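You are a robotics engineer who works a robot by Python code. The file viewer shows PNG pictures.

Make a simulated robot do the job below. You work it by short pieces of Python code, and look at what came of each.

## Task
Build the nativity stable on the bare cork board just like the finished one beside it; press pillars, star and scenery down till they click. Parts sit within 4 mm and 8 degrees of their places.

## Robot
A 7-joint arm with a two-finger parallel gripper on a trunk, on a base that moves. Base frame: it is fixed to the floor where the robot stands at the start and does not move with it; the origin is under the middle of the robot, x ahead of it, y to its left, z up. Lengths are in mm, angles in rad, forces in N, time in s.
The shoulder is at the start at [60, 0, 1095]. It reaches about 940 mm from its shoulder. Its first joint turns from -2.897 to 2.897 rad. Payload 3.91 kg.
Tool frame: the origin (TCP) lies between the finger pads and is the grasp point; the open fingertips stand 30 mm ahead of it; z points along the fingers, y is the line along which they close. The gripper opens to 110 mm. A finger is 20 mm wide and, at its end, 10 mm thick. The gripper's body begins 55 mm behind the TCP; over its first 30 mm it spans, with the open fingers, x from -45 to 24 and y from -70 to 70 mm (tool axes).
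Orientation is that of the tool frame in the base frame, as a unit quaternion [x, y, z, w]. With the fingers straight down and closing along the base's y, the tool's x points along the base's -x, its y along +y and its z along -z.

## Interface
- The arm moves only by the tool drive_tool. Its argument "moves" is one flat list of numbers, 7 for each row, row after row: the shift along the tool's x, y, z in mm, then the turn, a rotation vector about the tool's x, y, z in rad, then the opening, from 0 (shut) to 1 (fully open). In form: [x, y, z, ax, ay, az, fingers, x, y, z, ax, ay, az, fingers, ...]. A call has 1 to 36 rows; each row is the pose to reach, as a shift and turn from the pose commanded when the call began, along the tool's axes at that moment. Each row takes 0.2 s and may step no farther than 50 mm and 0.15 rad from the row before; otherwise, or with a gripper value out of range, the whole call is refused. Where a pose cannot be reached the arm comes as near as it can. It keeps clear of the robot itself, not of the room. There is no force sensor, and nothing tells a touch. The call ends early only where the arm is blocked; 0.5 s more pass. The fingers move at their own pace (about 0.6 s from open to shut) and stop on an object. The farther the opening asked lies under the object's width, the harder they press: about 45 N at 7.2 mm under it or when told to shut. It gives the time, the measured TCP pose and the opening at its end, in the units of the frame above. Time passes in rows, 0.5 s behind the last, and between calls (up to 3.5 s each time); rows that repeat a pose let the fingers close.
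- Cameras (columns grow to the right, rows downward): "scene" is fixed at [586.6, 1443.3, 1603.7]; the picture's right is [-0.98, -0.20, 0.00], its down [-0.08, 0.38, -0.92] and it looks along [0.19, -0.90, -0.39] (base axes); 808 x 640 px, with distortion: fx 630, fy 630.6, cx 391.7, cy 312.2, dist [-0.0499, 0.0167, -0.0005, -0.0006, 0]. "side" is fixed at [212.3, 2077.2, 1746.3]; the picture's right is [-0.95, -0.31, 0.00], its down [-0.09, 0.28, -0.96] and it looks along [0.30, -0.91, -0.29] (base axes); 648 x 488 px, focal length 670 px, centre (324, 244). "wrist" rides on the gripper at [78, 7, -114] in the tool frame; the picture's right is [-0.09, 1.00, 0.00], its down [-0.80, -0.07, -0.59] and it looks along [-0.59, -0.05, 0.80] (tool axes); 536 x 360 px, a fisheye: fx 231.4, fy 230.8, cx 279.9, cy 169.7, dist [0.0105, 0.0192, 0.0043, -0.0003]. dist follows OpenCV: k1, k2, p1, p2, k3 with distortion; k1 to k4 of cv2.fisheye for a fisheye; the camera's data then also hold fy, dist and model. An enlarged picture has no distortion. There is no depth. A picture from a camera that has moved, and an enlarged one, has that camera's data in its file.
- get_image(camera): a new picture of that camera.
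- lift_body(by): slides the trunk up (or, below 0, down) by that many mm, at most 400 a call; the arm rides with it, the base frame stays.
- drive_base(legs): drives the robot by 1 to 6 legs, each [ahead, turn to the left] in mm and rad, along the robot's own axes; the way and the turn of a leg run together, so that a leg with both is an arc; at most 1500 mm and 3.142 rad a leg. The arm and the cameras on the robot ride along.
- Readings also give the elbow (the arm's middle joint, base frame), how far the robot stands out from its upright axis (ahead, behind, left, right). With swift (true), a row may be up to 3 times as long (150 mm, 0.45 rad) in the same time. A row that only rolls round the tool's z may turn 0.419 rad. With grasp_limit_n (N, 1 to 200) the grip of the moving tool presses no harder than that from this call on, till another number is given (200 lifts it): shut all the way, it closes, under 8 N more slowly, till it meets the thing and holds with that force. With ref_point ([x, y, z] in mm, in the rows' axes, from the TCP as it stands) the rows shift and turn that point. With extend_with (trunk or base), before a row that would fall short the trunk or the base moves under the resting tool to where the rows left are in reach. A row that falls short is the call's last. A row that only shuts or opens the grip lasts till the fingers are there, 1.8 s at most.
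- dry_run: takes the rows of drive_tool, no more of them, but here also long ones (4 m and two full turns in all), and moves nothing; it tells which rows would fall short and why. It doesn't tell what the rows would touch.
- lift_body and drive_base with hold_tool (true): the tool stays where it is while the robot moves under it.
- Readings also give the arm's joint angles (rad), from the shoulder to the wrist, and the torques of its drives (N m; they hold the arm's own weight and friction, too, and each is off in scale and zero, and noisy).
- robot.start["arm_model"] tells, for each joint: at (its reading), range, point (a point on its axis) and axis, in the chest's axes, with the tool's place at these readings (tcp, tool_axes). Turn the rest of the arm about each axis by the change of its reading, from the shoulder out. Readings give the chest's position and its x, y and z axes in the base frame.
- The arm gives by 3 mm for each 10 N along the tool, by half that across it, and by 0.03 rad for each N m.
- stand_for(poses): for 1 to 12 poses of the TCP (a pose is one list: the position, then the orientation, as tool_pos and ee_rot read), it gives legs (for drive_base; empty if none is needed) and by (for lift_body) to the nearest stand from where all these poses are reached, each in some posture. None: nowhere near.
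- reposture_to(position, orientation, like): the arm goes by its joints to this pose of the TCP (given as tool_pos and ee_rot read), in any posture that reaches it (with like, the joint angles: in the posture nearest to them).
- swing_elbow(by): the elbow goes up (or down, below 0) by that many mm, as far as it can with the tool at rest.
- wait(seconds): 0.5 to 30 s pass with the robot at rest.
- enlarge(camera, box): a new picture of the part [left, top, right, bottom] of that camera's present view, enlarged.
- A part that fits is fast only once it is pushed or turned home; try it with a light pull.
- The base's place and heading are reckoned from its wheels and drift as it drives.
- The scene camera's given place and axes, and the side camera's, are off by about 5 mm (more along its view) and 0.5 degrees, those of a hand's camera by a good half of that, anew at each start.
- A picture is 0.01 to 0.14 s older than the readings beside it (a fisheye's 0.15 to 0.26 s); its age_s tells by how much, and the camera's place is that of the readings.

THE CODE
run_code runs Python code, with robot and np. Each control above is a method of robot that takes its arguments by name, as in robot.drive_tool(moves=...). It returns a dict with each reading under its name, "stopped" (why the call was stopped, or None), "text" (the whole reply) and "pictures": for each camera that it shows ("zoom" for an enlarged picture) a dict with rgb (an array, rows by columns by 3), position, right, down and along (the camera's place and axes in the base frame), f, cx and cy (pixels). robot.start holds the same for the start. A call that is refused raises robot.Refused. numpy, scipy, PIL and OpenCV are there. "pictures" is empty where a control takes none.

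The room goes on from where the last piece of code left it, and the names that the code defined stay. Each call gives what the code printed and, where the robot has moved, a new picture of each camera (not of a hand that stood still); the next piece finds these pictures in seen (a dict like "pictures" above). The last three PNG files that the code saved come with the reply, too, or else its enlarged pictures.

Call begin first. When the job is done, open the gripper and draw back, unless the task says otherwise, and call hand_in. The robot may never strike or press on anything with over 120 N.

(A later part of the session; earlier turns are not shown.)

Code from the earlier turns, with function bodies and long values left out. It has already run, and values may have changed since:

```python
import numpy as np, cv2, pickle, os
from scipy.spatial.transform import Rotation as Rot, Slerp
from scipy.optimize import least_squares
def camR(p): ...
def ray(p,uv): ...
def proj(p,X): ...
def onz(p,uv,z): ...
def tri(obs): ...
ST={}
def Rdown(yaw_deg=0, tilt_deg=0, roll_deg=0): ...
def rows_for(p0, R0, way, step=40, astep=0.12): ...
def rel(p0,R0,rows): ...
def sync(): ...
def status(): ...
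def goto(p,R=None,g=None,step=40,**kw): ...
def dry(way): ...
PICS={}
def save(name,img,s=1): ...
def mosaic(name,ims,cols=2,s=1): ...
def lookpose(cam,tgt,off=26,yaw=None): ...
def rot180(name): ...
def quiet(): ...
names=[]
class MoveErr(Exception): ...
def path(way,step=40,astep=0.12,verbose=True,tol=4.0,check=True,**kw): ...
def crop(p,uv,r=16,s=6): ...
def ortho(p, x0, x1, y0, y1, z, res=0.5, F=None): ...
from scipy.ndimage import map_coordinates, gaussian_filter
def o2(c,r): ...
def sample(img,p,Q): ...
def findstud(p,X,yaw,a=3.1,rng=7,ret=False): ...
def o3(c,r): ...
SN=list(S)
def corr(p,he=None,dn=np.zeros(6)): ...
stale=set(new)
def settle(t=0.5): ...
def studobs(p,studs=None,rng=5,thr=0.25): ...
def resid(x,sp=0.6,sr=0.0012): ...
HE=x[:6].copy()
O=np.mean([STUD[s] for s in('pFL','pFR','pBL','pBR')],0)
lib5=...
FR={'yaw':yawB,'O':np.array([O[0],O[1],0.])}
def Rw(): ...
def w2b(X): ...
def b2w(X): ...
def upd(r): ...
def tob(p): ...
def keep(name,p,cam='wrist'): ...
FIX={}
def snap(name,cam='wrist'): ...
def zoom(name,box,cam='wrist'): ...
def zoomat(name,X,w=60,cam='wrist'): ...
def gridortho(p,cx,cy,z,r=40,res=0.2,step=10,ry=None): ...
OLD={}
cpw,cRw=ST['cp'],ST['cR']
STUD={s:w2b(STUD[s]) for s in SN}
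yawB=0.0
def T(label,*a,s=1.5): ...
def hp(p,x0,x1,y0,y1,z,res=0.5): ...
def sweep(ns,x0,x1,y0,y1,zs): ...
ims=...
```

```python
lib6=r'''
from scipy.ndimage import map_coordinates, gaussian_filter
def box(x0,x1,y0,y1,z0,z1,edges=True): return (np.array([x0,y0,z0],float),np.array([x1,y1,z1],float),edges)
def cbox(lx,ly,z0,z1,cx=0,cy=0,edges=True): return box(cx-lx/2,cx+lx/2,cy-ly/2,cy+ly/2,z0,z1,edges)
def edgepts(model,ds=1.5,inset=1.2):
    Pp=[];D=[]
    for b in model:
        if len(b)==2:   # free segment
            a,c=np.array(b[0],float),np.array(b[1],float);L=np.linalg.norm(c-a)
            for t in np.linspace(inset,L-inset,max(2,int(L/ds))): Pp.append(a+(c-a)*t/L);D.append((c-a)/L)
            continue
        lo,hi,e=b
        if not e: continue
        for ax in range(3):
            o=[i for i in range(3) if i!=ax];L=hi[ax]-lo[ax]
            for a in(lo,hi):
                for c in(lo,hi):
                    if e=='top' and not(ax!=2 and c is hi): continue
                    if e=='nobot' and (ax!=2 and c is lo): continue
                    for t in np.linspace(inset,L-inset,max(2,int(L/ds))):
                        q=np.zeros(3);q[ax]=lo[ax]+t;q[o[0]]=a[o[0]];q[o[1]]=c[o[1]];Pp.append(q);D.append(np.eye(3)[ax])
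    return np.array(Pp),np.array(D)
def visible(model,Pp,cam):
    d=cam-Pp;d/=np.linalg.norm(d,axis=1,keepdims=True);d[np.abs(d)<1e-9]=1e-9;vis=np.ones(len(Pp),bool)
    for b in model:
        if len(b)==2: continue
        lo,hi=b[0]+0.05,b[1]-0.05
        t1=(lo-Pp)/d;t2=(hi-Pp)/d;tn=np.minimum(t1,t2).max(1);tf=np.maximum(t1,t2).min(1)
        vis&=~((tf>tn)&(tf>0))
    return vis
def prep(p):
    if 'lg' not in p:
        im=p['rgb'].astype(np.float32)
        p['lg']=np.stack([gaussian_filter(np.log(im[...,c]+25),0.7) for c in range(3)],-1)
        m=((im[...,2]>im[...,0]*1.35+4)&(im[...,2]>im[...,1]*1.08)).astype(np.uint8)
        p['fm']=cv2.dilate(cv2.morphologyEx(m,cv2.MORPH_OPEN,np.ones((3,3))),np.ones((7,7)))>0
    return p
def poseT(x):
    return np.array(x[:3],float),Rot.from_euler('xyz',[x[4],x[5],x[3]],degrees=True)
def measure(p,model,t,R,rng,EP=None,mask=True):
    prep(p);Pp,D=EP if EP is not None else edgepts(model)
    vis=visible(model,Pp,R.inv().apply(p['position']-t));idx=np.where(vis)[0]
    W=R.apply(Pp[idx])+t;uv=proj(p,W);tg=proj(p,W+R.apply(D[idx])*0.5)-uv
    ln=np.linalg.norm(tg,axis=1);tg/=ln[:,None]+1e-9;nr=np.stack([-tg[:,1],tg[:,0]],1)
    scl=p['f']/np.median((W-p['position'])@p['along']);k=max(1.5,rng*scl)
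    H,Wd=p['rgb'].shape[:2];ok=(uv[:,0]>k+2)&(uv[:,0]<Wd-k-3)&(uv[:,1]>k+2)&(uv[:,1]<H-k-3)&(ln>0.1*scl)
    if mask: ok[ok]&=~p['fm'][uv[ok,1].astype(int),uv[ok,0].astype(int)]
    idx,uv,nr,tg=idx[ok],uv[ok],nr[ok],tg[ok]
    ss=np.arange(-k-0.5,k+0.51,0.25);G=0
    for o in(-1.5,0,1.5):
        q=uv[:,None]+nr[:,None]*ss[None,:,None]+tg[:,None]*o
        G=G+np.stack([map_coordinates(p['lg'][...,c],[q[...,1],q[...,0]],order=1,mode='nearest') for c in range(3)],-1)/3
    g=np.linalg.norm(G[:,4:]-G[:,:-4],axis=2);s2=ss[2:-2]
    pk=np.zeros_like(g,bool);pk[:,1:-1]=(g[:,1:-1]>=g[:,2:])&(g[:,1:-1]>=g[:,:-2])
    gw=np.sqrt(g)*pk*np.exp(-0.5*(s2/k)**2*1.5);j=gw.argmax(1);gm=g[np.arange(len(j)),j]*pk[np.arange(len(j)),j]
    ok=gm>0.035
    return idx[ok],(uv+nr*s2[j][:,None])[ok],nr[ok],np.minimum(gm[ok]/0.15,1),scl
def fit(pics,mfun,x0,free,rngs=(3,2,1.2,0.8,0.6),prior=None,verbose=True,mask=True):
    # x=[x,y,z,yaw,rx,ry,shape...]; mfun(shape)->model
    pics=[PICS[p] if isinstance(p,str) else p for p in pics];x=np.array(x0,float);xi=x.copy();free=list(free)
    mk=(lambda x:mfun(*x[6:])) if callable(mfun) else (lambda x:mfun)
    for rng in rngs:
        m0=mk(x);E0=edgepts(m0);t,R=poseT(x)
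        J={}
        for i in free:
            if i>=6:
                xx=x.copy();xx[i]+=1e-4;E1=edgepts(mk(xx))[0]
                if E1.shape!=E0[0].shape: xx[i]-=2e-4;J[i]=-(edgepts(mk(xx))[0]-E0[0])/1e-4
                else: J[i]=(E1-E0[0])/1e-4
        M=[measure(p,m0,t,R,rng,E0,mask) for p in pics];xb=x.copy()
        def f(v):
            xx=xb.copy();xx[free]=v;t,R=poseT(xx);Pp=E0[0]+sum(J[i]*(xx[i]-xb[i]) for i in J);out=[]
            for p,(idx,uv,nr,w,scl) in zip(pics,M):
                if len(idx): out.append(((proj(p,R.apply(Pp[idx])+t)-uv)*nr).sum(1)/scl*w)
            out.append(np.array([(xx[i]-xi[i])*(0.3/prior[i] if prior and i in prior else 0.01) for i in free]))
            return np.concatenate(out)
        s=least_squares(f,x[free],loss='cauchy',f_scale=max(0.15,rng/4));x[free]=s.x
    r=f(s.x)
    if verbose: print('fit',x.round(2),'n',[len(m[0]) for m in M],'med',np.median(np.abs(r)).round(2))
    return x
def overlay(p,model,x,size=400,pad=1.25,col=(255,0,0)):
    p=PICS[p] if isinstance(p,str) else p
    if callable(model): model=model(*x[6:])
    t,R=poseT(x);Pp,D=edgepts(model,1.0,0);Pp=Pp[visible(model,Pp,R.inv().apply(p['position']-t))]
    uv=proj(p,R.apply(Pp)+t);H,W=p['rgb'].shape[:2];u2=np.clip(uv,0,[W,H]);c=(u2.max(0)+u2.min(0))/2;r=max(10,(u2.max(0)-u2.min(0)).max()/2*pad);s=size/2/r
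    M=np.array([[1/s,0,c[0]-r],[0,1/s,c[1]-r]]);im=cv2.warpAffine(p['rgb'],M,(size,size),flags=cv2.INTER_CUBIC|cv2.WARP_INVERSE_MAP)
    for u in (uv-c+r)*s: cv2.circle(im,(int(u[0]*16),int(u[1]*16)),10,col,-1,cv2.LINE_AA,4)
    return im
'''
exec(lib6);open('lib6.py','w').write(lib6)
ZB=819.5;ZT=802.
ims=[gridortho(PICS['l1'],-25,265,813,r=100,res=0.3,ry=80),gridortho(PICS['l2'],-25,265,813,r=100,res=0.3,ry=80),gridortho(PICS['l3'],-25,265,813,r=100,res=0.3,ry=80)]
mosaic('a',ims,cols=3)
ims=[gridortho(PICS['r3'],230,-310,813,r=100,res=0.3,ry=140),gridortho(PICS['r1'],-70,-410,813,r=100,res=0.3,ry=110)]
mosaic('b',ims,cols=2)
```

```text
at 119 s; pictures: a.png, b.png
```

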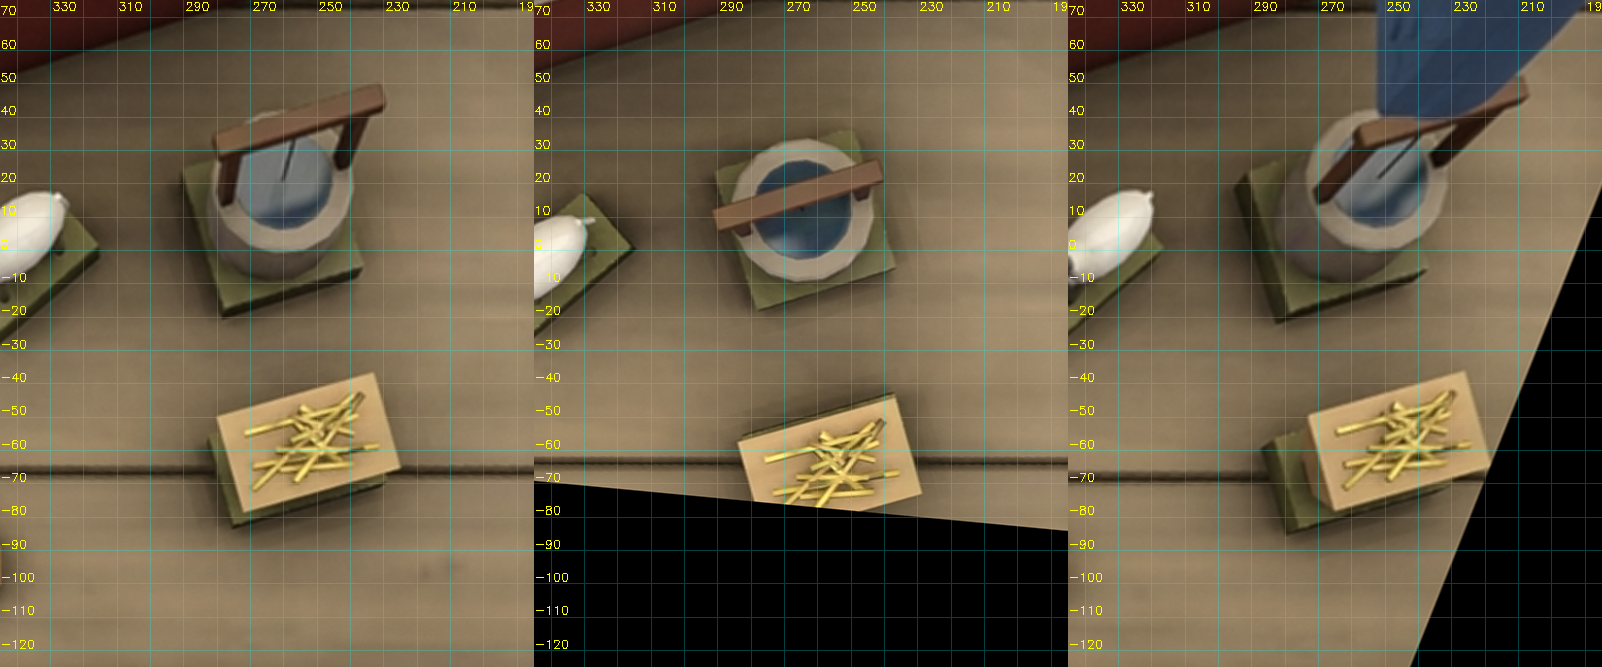

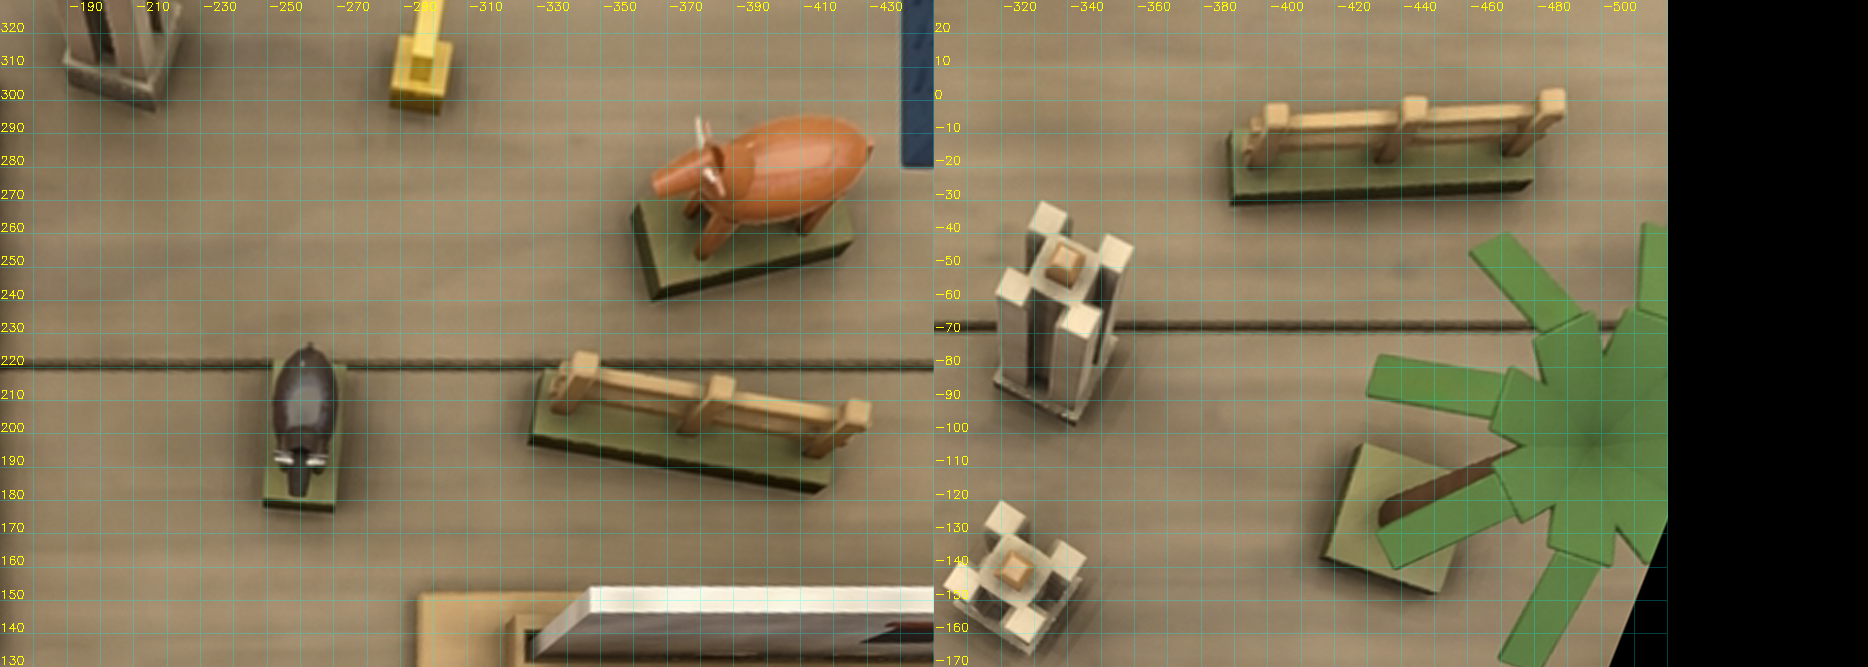

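```python
lib7=r'''
MX0,MX1,MY0,MY1,MR=-190,100,-265,165,0.5
def board_hp(p,z=None):
    im=ortho(p,MX0,MX1,MY0,MY1,ZB if z is None else z,MR).astype(np.float32)
    R_,G_,B_=im[...,0]+1,im[...,1]+1,im[...,2]+1
    m=(R_>40)&(R_/B_>1.5)&(R_/G_>1.18)&(R_/G_<1.62)
    m=cv2.erode(m.astype(np.uint8),np.ones((7,7))).astype(np.float32)
    g=np.log(im.sum(2)+10)
    a=cv2.GaussianBlur(g*m,(0,0),1.0)/(cv2.GaussianBlur(m,(0,0),1.0)+1e-6)
    b=cv2.GaussianBlur(g*m,(0,0),5)/(cv2.GaussianBlur(m,(0,0),5)+1e-6)
    return (a-b)*m,m
def movecam(p,dn):
    q={k:v for k,v in p.items()};D=Rot.from_rotvec(dn[3:]).as_matrix()
    q['position']=p['tp']+D@(p['position']-p['tp'])+dn[:3];q['right'],q['down'],q['along']=(D@camR(p)).T
    q['tp']=p['tp']+dn[:3];q['tq']=(Rot.from_rotvec(dn[3:])*Rot.from_quat(p['tq'])).as_quat();return q
def localize(p,search=4,sp=1.5,sr=0.0015,verbose=True,iters=2):
    name=p if isinstance(p,str) else None
    p0=PICS[p] if name else p;q=p0;dn=np.zeros(6)
    for it in range(iters):
        H,m=board_hp(q);h=18;s=int((search if it==0 else 1.5)/MR);X=[];U=[]
        for i in range(h+s,H.shape[0]-h-s,18):
            for j in range(h+s,H.shape[1]-h-s,18):
                if m[i-h:i+h,j-h:j+h].mean()<0.9 or REFM[i-h:i+h,j-h:j+h].mean()<0.9: continue
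                c=cv2.matchTemplate(REF[i-h-s:i+h+s,j-h-s:j+h+s],H[i-h:i+h,j-h:j+h],cv2.TM_CCOEFF_NORMED)
                a,b=np.unravel_index(c.argmax(),c.shape)
                if c[a,b]<0.6 or min(a,b)==0 or max(a,b)==2*s: continue
                da=0.5*(c[a-1,b]-c[a+1,b])/(c[a-1,b]-2*c[a,b]+c[a+1,b]);db=0.5*(c[a,b-1]-c[a,b+1])/(c[a,b-1]-2*c[a,b]+c[a,b+1])
                X.append([MX1-(i+a-s+da)*MR,MY1-(j+b-s+db)*MR,ZB]);U.append([MX1-i*MR,MY1-j*MR,ZB])
        if len(X)<4:
            print('localize failed',len(X));p0['loc']=False;return p0
        X=np.array(X);uv=proj(q,np.array(U))
        f=lambda d:np.concatenate([((proj(movecam(p0,d),X)-uv)/0.4).ravel(),d[:3]/sp,d[3:]/sr])
        so=least_squares(f,dn,loss='soft_l1',x_scale=[1,1,1,.003,.003,.003]);dn=so.x;q=movecam(p0,dn)
    q['loc']=True;q['dn']=dn
    if verbose: print('loc n',len(X),'d',dn[:3].round(2),np.degrees(dn[3:]).round(2),'med px',np.median(np.abs(f(dn)[:-6]*0.4)).round(2))
    if name: PICS[name]=q
    return q
'''
exec(lib7);open('lib7.py','w').write(lib7)
A=[];Wt=[]
xs=np.arange(MX1,MX0,-MR)[:,None];ys=np.arange(MY1,MY0,-MR)[None,:]
bad=np.zeros((xs.size,ys.size),bool)
for s,X in STUD.items(): bad|=(abs(xs-X[0])<9)&(abs(ys-X[1])<9)
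bad|=(abs(xs)<50)&(abs(abs(ys)-110)<12);bad|=(abs(xs-60)<12)&(abs(ys)<100)
bad|=(xs>90)|(xs<-180)|(ys>152)|(ys<-255)
for n in names:
    H,m=board_hp(PICS[n]);d=np.sqrt((xs-PICS[n]['position'][0])**2+(ys-PICS[n]['position'][1])**2+(ZB-PICS[n]['position'][2])**2)
    A.append(np.clip(H,-0.05,0.05));Wt.append(m*(300/d)**4)
A=np.array(A);Wt=np.array(Wt)
REFM=((Wt.sum(0)>0)&~bad).astype(np.float32);REF=((A*Wt).sum(0)/(Wt.sum(0)+1e-9)*REFM).astype(np.float32)
save('a',np.clip(128+REF*4000,0,255))
for n in ['c0','c10','r1','r2','r3','l1','l2','l4']:
    print(n,end=' ');localize(n)
```

```text
c0 loc n 547 d [ 0.19 -0.1  -0.67] [-0.03  0.06 -0.02] med px 0.04
c10 loc n 486 d [ 0.  -0.2  0.4] [ 0.06 -0.02 -0.  ] med px 0.05
r1 loc n 265 d [0.6  0.43 0.37] [ 0.02  0.01 -0.03] med px 0.06
r2 loc n 167 d [1.45 0.01 0.55] [-0.01  0.06 -0.02] med px 0.07
r3 loc n 67 d [ 1.07 -0.03  0.2 ] [-0.01 -0.01  0.05] med px 0.08
l1 loc n 19 d [-0.67  0.61  1.17] [0.   0.01 0.03] med px 0.05
l2 loc n 34 d [0.16 0.39 1.51] [-0.    0.    0.04] med px 0.06
l4 loc n 24 d [0.01 0.87 0.5 ] [0.01 0.   0.05] med px 0.17
at 119 s; pictures: a.png
```

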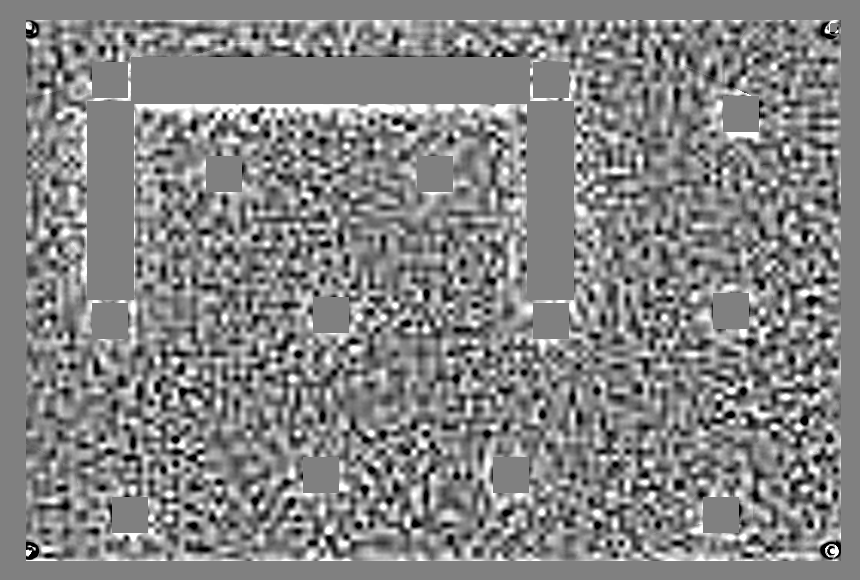

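```python
def seg_rect(L,W,z,cx=0,cy=0):
    c=[(cx+a*L/2,cy+b*W/2,z) for a,b in[(1,1),(1,-1),(-1,-1),(-1,1)]];return [(c[i],c[(i+1)%4]) for i in range(4)]
def m_manger(L,W,H,L2,W2,H2): return [cbox(L,W,0,H),cbox(L2-1,W2-1,H2-3,H2-0.1,edges=False),cbox(L2-8,W2-8,H,H2-3,edges=False)]+seg_rect(L2,W2,H2)
def m_well(L,H,Lc,Wc,H2): return [cbox(L,L,0,H),cbox(36,26,H,38,edges=False),cbox(26,36,H,38,edges=False),cbox(Lc,Wc,H2-4,H2)]
def m_animal(L,W,H,Hb=45): return [cbox(L,W,0,H),cbox(L*0.95,W*0.85,Hb*0.58,Hb,edges=False)]
def m_fence(L,W,H,px,H2): return [cbox(L,W,0,H)]+[cbox(6,6,H,H2,cx=c) for c in(-px,0,px)]+[cbox(2*px+10,3,20,H2-5,edges=False)]
def m_pillar(Bw,H,Wd,c,H2): 
    o=Wd/2-c/2
    return [cbox(Bw,Bw,0,H)]+[cbox(c,c,H,H2,a*o,b*o) for a in(1,-1) for b in(1,-1)]+[cbox(14,14,H,H2,edges=False)]
F={}
ims=[]
def dofit(nm,pics,mf,x0,free,**k):
    print(nm,end=' ');x=fit(pics,mf,x0,free,**k);F[nm]=(mf,x)
    for p in pics[:2]: ims.append(overlay(p,mf,x,300))
    return x
dofit('manger',['l1','l2','l3'],m_manger,[-62,256,ZT,105.5,0,0,44,26,11,45,27,38],[0,1,2,3,6,7,8,9,10,11])
dofit('well',['l1','l2','l3'],m_well,[9,264,ZT,105.5,0,0,42,11,43,5,72],[0,1,2,3,6,7,8,9,10])
X=[onz(PICS['l1'],(np.array(u)+.5)/1.5-.5,813) for u in[(448,510),(510,447)]];print(X)
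X=[onz(PICS['l2'],(np.array(u)-[804,0]+.5)/1.5-.5,813) for u in[(1357,238),(1438,148),(1392,277)]];print(X)
c=(X[1]+X[2])/2;d=X[1]-X[0]
dofit('sheep',['l1','l2','l3'],m_animal,[c[0],c[1],ZT,np.degrees(np.arctan2(d[1],d[0])),0,0,42,22,11],[0,1,2,3,6,7,8])
dofit('goat',['r3','r2'],m_animal,[201,-261,ZT,175,0,0,42,22,11],[0,1,3,6,7])
dofit('ox',['r3','r2'],m_animal,[264,-393,ZT,103,0,0,62,26,11,55],[0,1,3,6,7])
dofit('fence1',['r1','r2'],m_fence,[-17,-433,ZT,93,0,0,90,20,11,38,48],[0,1,2,3,6,7,9,10])
dofit('fence2',['r3','r2'],m_fence,[202,-374,ZT,81,0,0,90,20,11,38,48],[0,1,2,3,6,7,9,10])
dofit('pil1',['r1','r2'],m_pillar,[-77,-336,ZT,-27,0,0,28,11,26,8,112],[0,1,2,3,6,7,8,9,10])
mosaic('a',ims,cols=6)
```

```text
manger fit [-62.93 256.08 798.02 105.87   0.     0.    37.29  24.4   13.06  46.38  28.37  38.54] n [151, 91, 170] med 0.15
well fit [  9.94 263.94 800.17 107.26   0.     0.    44.17  11.53  44.19   5.46  78.67] n [242, 206, 209] med 0.19
[array([  1.448, 316.649, 813.   ]), array([-26.079, 347.978, 813.   ])]
[array([  1.364, 317.189, 813.   ]), array([-25.719, 348.653, 813.   ]), array([ 16.869, 332.369, 813.   ])]
sheep fit [ -4.29 339.93 799.66 130.91   0.     0.    40.74  21.58  10.69] n [98, 97, 107] med 0.17
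goat fit [ 201.41 -261.45  802.    175.36    0.      0.     41.68   21.87   11.  ] n [100, 111] med 0.2
ox fit [ 265.07 -393.78  802.    103.73    0.      0.     59.89   27.08   11.     55.  ] n [142, 147] med 0.22
fence1 fit [ -15.15 -434.54  800.09   92.89    0.      0.     90.79   19.56   11.     38.07   46.34] n [381, 385] med 0.19
fence2 fit [ 203.24 -375.76  802.14   80.34    0.      0.     90.08   20.01   11.     38.13   46.48] n [384, 347] med 0.22
pil1 fit [ -76.94 -335.74  811.54  -26.99    0.      0.     28.28    0.01   24.15    8.73  100.15] n [529, 136] med 0.14
at 119 s; pictures: a.png
```

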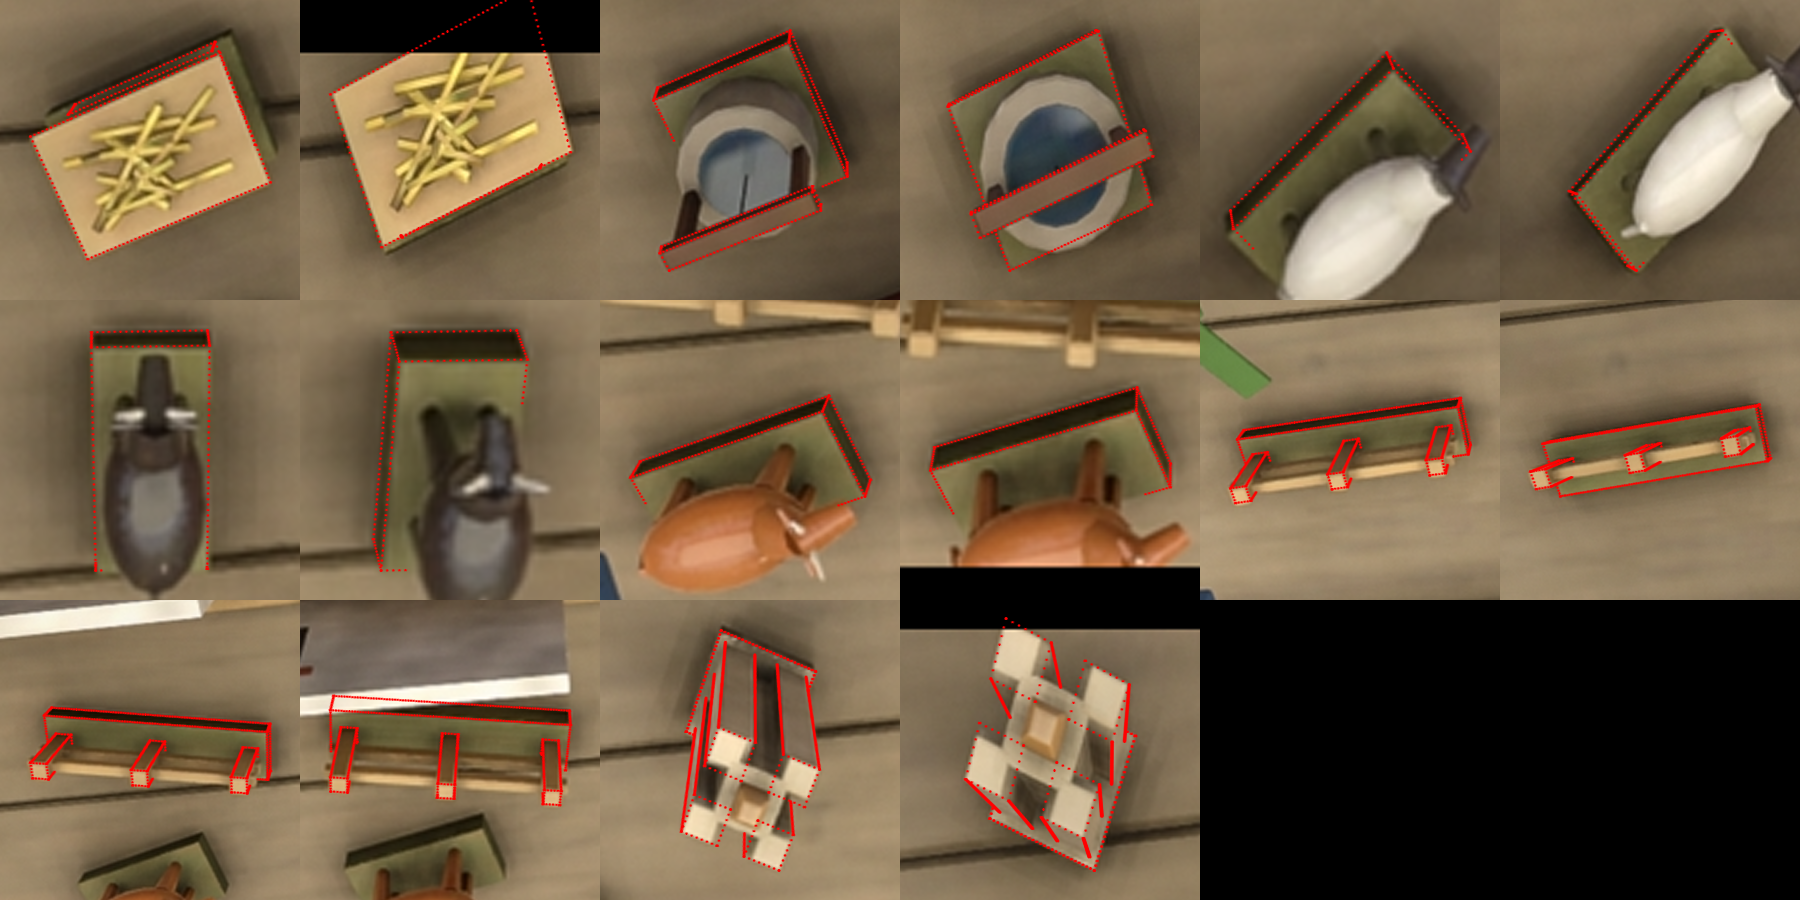

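```python
ZT=801.3
path([([40,60,1130],Rdown(0),1),([-80,200,1080],Rdown(-74),1),([-63,256,940],Rdown(-74),0)])
settle();print(ST['o'])
zoomat('f0',ST['p']+[0,0,20],w=55,cam='scene');zoom('f0w',[220,90,340,210])
goto(ST['cp'],g=45/110);settle();print(ST['o'])
zoomat('f1',ST['p']+[0,0,20],w=55,cam='scene');zoom('f1w',[200,40,360,200])
mosaic('a',['f0','f1']);mosaic('b',['f0w','f1w'],s=1.4)
```

```text
t 123.3 p [-63.885 256.379 939.1  ] err [-0.885  0.379 -0.9  ] rerr(deg) [-0.29  0.42 -0.18] open 0.1 q [-0.698, 0.485, -0.072, 2.059, 0.058, 0.607, 1.899]
0.1
t 124.3 p [-62.964 256.421 939.2  ] err [ 0.036  0.421 -0.8  ] rerr(deg) [-0.19  0.37 -0.18] open 44.6 q [-0.696, 0.485, -0.072, 2.059, 0.058, 0.606, 1.899]
44.6
at 125 s; pictures: scene, wrist, side, a.png, b.png
```

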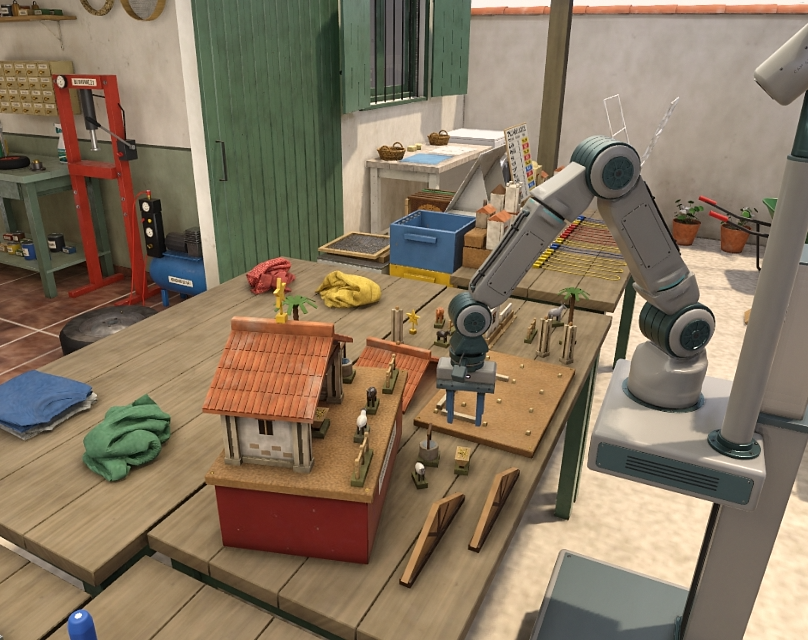

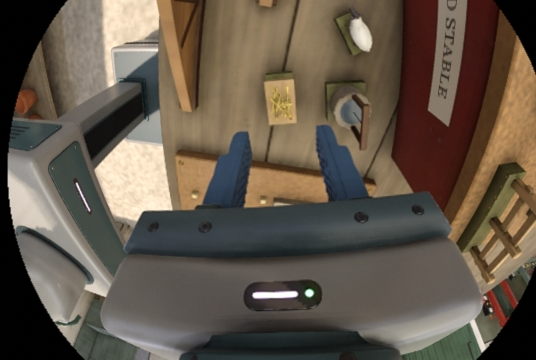

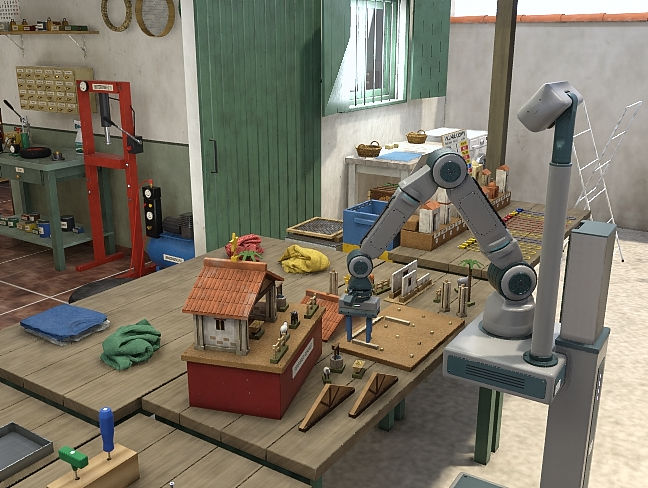

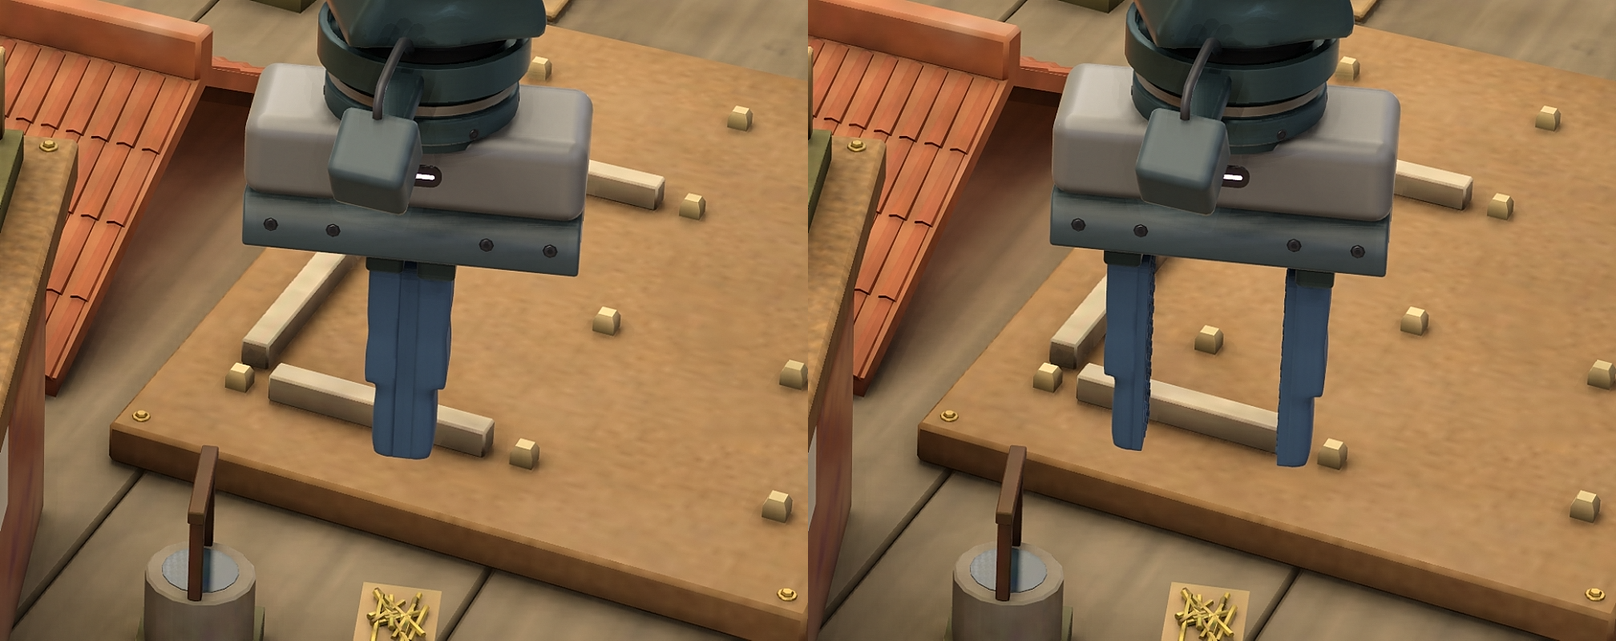

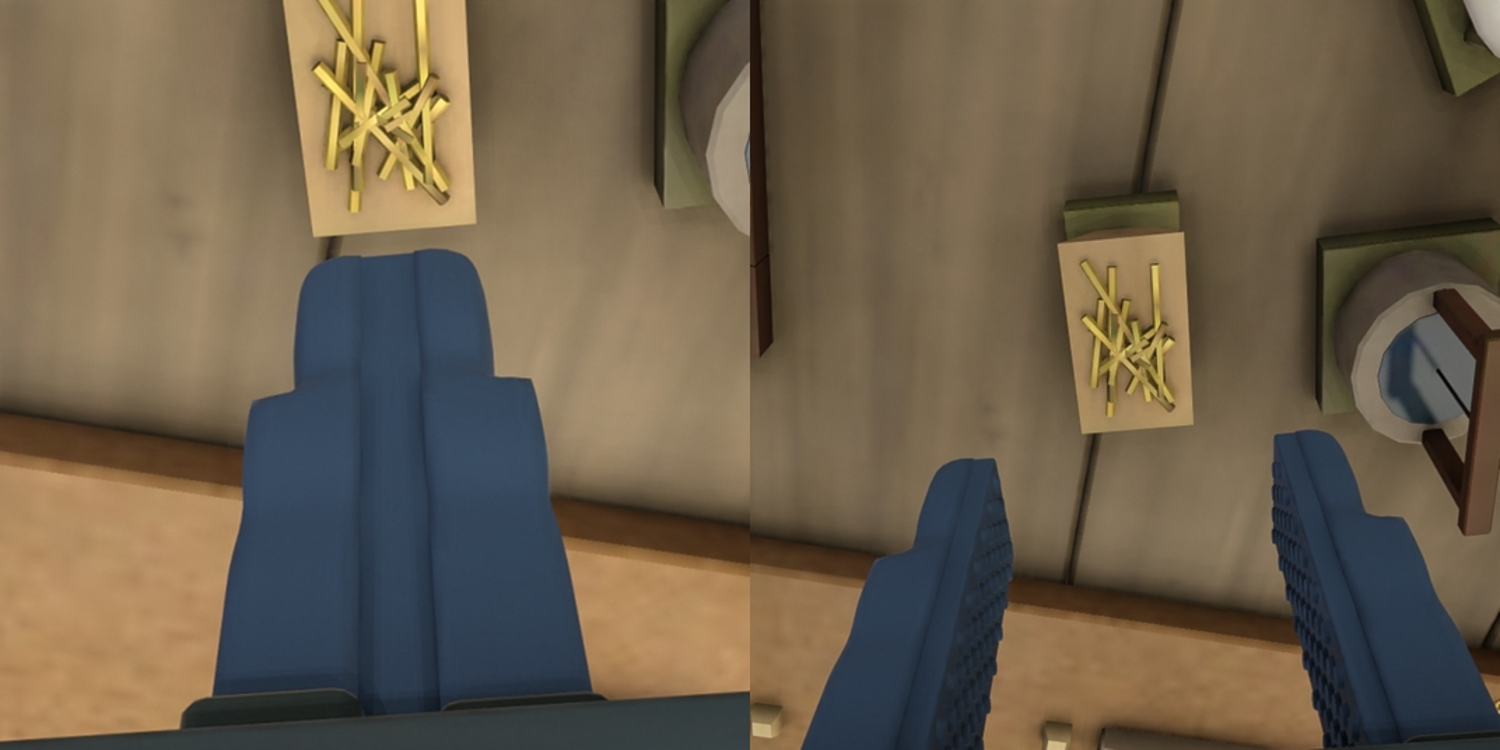

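```python
def intool(p):
    q=dict(p);Rt=Rot.from_quat(p['tq']);q['position']=Rt.inv().apply(p['position']-p['tp'])
    for k in('right','down','along'): q[k]=Rt.inv().apply(p[k])
    return q
q=intool(PICS['f1w']);print(q['position'],q['right'],q['down'],q['along'])
for uv,y in [((993,459),-22.3),((1013,540),-22.3),((1274,435),22.3),((1272,512),22.3)]:
    o,d=ray(q,(np.array(uv)-[750,0]+.5)/1.4-.5);print(o+d*(y-o[1])/d[1], o+d*(30-o[2])/d[2])
q=intool(PICS['f0w']);o,d=ray(q,(np.array([389,254])+.5)/1.4-.5);print('closed',o+d*(30-o[2])/d[2])
zoom('g0',[200,10,360,170])
ims=[]
dofit('manger',['g0','l1','l2','l3'],m_manger,[-63,256,ZT,105.9,0,0,46,28,11,46,28,36],[0,1,3,6,7,9,10,11])
mosaic('a',ims)
```

```text
[  78.016    6.295 -114.448] [-0.09   0.996 -0.006] [-0.8   -0.076 -0.595] [-0.593 -0.049  0.803]
[  5.913 -22.3    31.742] [  6.772 -21.959  30.   ]
[-13.231 -22.3    35.905] [ -9.647 -21.177  30.   ]
[20.035 22.3    3.13 ] [ 6.785 25.958 30.   ]
[ 6.819 22.3    4.861] [-8.182 25.672 30.   ]
closed [ 7.044  2.652 30.   ]
manger fit [-62.88 256.08 801.3  105.8    0.     0.    47.07  28.05  11.    46.37  28.3   35.24] n [66, 210, 146, 212] med 0.17
at 125 s; pictures: a.png
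```

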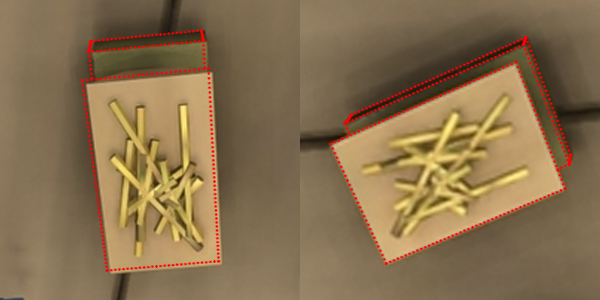

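```python
ps=[];rs=[]
for n in names:
    if n in stale: continue
    q=intool(OLD[n]);ps.append(q['position']);rs.append(camR(q))
for n in ['r1','r2','r3','l1','l2','l3','l4','f0w','f1w']:
    q=intool(PICS[n]);print(n,q['position']);ps.append(q['position']);rs.append(camR(q))
ps=np.array(ps);MP=ps.mean(0);MRot=Rot.from_matrix(np.array(rs)).mean()
print(MP,ps.std(0),np.degrees((Rot.from_matrix(np.array(rs))*MRot.inv()).as_rotvec().std(0)))
def intool(p):
    q={k:v for k,v in p.items()};q['position']=MP.copy();q['right'],q['down'],q['along']=MRot.as_matrix().T;return q
q=intool(PICS['f1w'])
for uv,y in [((993,459),-22.3),((1013,540),-22.3),((1274,435),22.3),((1272,512),22.3)]:
    o,d=ray(q,(np.array(uv)-[750,0]+.5)/1.4-.5);print(o+d*(30-o[2])/d[2])
q=intool(PICS['f0w']);o,d=ray(q,(np.array([389,254])+.5)/1.4-.5);print('closed',o+d*(30-o[2])/d[2])
```

```text
r1 [  77.985    3.019 -113.449]
r2 [  78.521    2.351 -111.942]
r3 [  78.133    4.043 -113.014]
l1 [  78.224    3.283 -111.414]
l2 [  77.532    3.377 -112.619]
l3 [  79.536    5.004 -113.305]
l4 [  78.555    3.714 -112.616]
f0w [  78.013    6.595 -114.45 ]
f1w [  78.016    6.295 -114.448]
[  78.506    3.823 -113.09 ] [0.831 1.191 0.667] [0.1   0.087 0.078]
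[  8.039 -24.265  30.   ]
[ -8.214 -23.472  30.   ]
[ 8.124 23.185 30.   ]
[-6.687 22.915 30.   ]
closed [ 8.329 -0.183 30.   ]
at 125 s; pictures: none, as the robot has not moved
```

```python
lib8=r'''
def keep(name,p,cam='wrist'):
    q=tob(p);q['cp']=ST['cp'].copy();q['cR']=ST['cR'];q['o']=ST['o'];q['tp']=ST['p'].copy();q['tq']=ST['R'].as_quat()
    if cam=='wrist':
        q=corr(q)
        Rt=Rot.from_matrix(camR(q))*MRot.inv();Rt=Rot.concatenate([Rt,ST['R']]).mean()
        tp=(q['position']-Rt.apply(MP)+ST['p'])/2
        q['tp']=tp;q['tq']=Rt.as_quat();q['position']=tp+Rt.apply(MP);q['right'],q['down'],q['along']=(Rt*MRot).as_matrix().T
    elif cam in FIX:
        q['position']=FIX[cam][0];q['right'],q['down'],q['along']=FIX[cam][1].T
    PICS[name]=q;return q
def nudge(k=0.3,p=None):
    # pull my record of the commanded pose toward the measured pose (free air only)
    tp,Rt=(ST['p'],ST['R']) if p is None else (p['tp'],Rot.from_quat(p['tq']))
    ST['cp']=ST['cp']+k*(tp-ST['cp']);ST['cR']=Rot.from_rotvec(k*(Rt*ST['cR'].inv()).as_rotvec())*ST['cR']
def fly(p,R,g=None,z=1060,**kw):
    g=ST['g'] if g is None else g;p=np.array(p,float);c=ST['cp']
    way=[([c[0],c[1],max(z,c[2])],ST['cR'],ST['g'])] if c[2]<z-1 else []
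    # turn by yaw interpolation so that the wrist never takes the far way round
    y0,y1=yawof(ST['cR']),yawof(R)
    way+=[([(c[0]+p[0])/2,(c[1]+p[1])/2,max(z,(c[2]+p[2])/2)],Rot.from_euler('z',(y0+y1)/2,degrees=True)*Slerp([0,1],Rot.concatenate([Rot.from_euler('z',-y0,degrees=True)*ST['cR'],Rot.from_euler('z',-y1,degrees=True)*R]))(0.5),g)]
    way+=[([p[0],p[1],max(z,p[2])],R,g)]
    if p[2]<z-1: way+=[(p,R,g)]
    r=path(way,**kw);nudge();return r
def yawof(R):
    v=R.apply([0,1,0]);return np.degrees(np.arctan2(v[1],v[0]))-90 if np.degrees(np.arctan2(v[1],v[0]))>=-90 else np.degrees(np.arctan2(v[1],v[0]))+270
def grip(g,n=3,**kw):
    return path([(ST['cp'],ST['cR'],g)]*n,check=False,**kw)
def x2T(x): return poseT(x)
def T2x(t,R):
    e=R.as_euler('xyz',degrees=True);return np.array([*t,e[2],e[0],e[1]])
# hand frame H: origin TCP, axes as the board's when the tool is at Rdown(0)
R0=Rot.from_quat([0,1,0,0])
def inhand(p):
    q={k:v for k,v in p.items()};q['position']=R0.apply(MP);q['right'],q['down'],q['along']=(R0*MRot).as_matrix().T;return q
def hand2board(h,tp,Rt):
    t,R=poseT(h);Rh=Rt*R0.inv();return T2x(tp+Rh.apply(t),Rh*R)
def board2hand(x,tp,Rt):
    t,R=poseT(x);Rh=Rt*R0.inv();return T2x(Rh.inv().apply(t-tp),Rh.inv()*R)
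def toolfor(h,x):
    th,Rh=poseT(h);t,R=poseT(x);RH=R*Rh.inv();return t-RH.apply(th),RH*R0
'''
exec(lib8);open('lib8.py','w').write(lib8)
ST['cR']=Rot.from_rotvec(np.radians([-0.05,0.33,-0.2]))*ST['cR']
mf,x=F['manger'];MODEL={'manger':mf(47,28,11,46.4,28.2,35.2)}
x=x[:6].copy();x[3]-=180
gp=np.array([x[0],x[1],ZT+33.5]);R=Rdown(x[3])
goto(gp+[0,0,50],R,g=44/110);nudge()
goto(gp+[0,0,50],R);settle();zoom('g1',[220,50,340,170])
x2=fit(['g1'],MODEL['manger'],x,[0,1,3])
goto(gp,step=20);settle();zoom('g2',[220,70,340,190])
h=fit([inhand(PICS['g2'])],MODEL['manger'],board2hand(x,ST['cp'],ST['cR']),[0,1,2,3])
mosaic('a',[overlay('g1',MODEL['manger'],x2,500),overlay(inhand(PICS['g2']),MODEL['manger'],h,500,1.6)])
```

```text
t 125.8 p [-61.973 256.586 884.8  ] err [0.911 0.502 0.   ] rerr(deg) [-0.06 -0.1  -0.14] open 44.6 q [-0.691, 0.606, -0.063, 2.075, 0.077, 0.463, 1.885]
t 126.0 p [-61.999 256.683 884.7  ] err [ 0.885  0.598 -0.1  ] rerr(deg) [-0.06 -0.1   0.02] open 44.6 q [-0.691, 0.606, -0.063, 2.075, 0.077, 0.463, 1.885]
fit [-63.79 256.25 801.3  -74.25   0.     0.  ] n [122] med 0.1
t 127.5 p [-61.913 255.981 834.1  ] err [ 0.971 -0.103 -0.7  ] rerr(deg) [-0.1   0.06  0.02] open 44.6 q [-0.682, 0.726, -0.051, 2.063, 0.093, 0.354, 1.868]
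fit [ -0.9   -1.42 -31.21   0.07   0.     0.  ] n [118] med 0.03
at 128 s; pictures: scene, wrist, side, a.png
```

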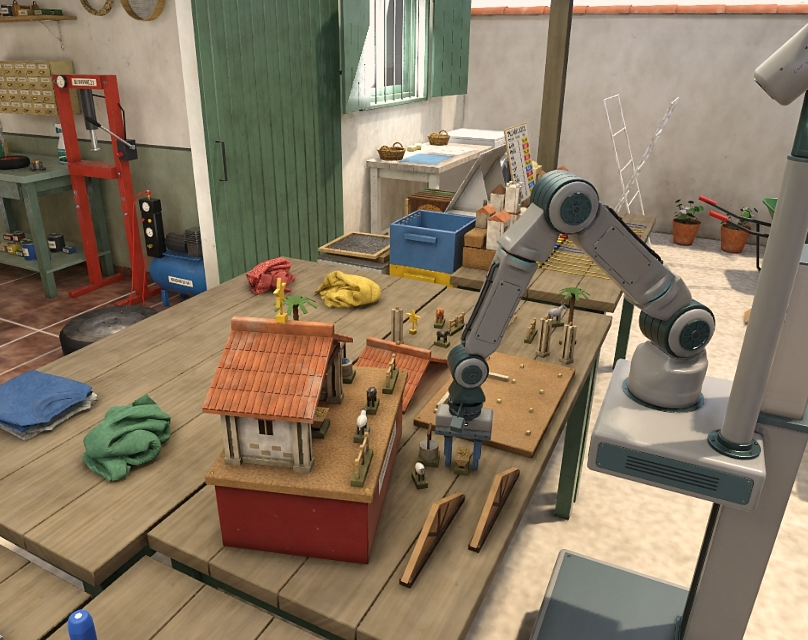

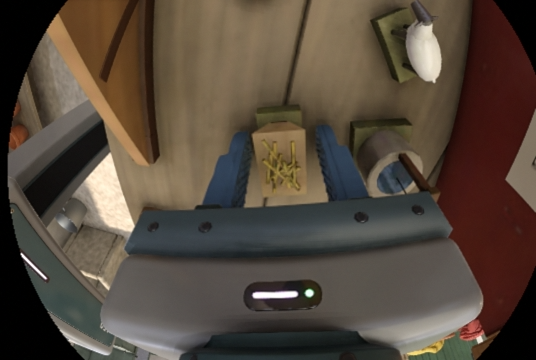

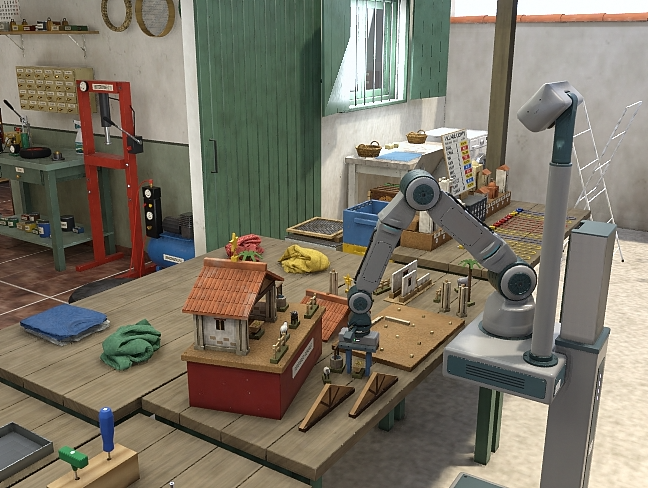

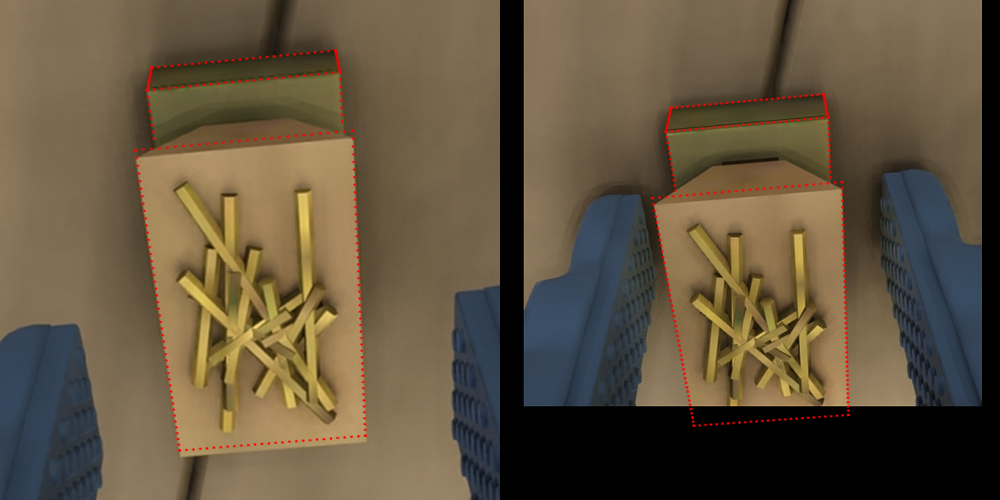

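```python
xm=fit(['g0','g1','g2','l1','l2','l3'],m_manger,[*x2,46,28,11,46,28,37],[0,1,2,3,6,7,8,9,10,11])
goto(ST['cp']+(ST['cR']*R0.inv()).apply([0,-1.3,0.8]))
grip(0,4)
goto(ST['cp']+[0,0,40],step=15);settle();zoom('h',[220,80,340,200])
hh=fit([inhand(PICS['h'])],m_manger,[-0.9,0,-32.5,0,0,0,*xm[6:]],[0,1,2,3])
zoomat('sc',ST['p'],w=55,cam='scene')
mosaic('a',[overlay(inhand(PICS['h']),m_manger,hh,640,1.3),PICS['sc']['rgb']])
```

```text
fit [-63.71 256.43 805.69 -74.16   0.     0.    48.19  27.53  10.04  45.9   27.76  34.65] n [71, 135, 133, 209, 115, 173] med 0.11
t 128.5 p [-63.773 255.58  834.4  ] err [ 0.362 -0.15  -1.2  ] rerr(deg) [-0.06 -0.1   0.02] open 44.6 q [-0.682, 0.721, -0.052, 2.068, 0.094, 0.353, 1.869]
t 129.7 p [-63.799 255.677 834.5  ] err [ 0.336 -0.053 -1.1  ] rerr(deg) [-0.06 -0.1  -0.14] open 27.3 q [-0.684, 0.721, -0.052, 2.068, 0.094, 0.353, 1.869]
t 130.8 p [-63.509 255.755 874.6  ] err [ 0.626  0.025 -1.   ] rerr(deg) [-0.06 -0.1   0.02] open 27.3 q [-0.696, 0.625, -0.07, 2.08, 0.091, 0.438, 1.871]
fit [ -1.02  -0.25 -30.6    0.07   0.     0.    48.19  27.53  10.04  45.9   27.76  34.65] n [124] med 0.05
at 131 s; pictures: scene, wrist, side, a.png
```

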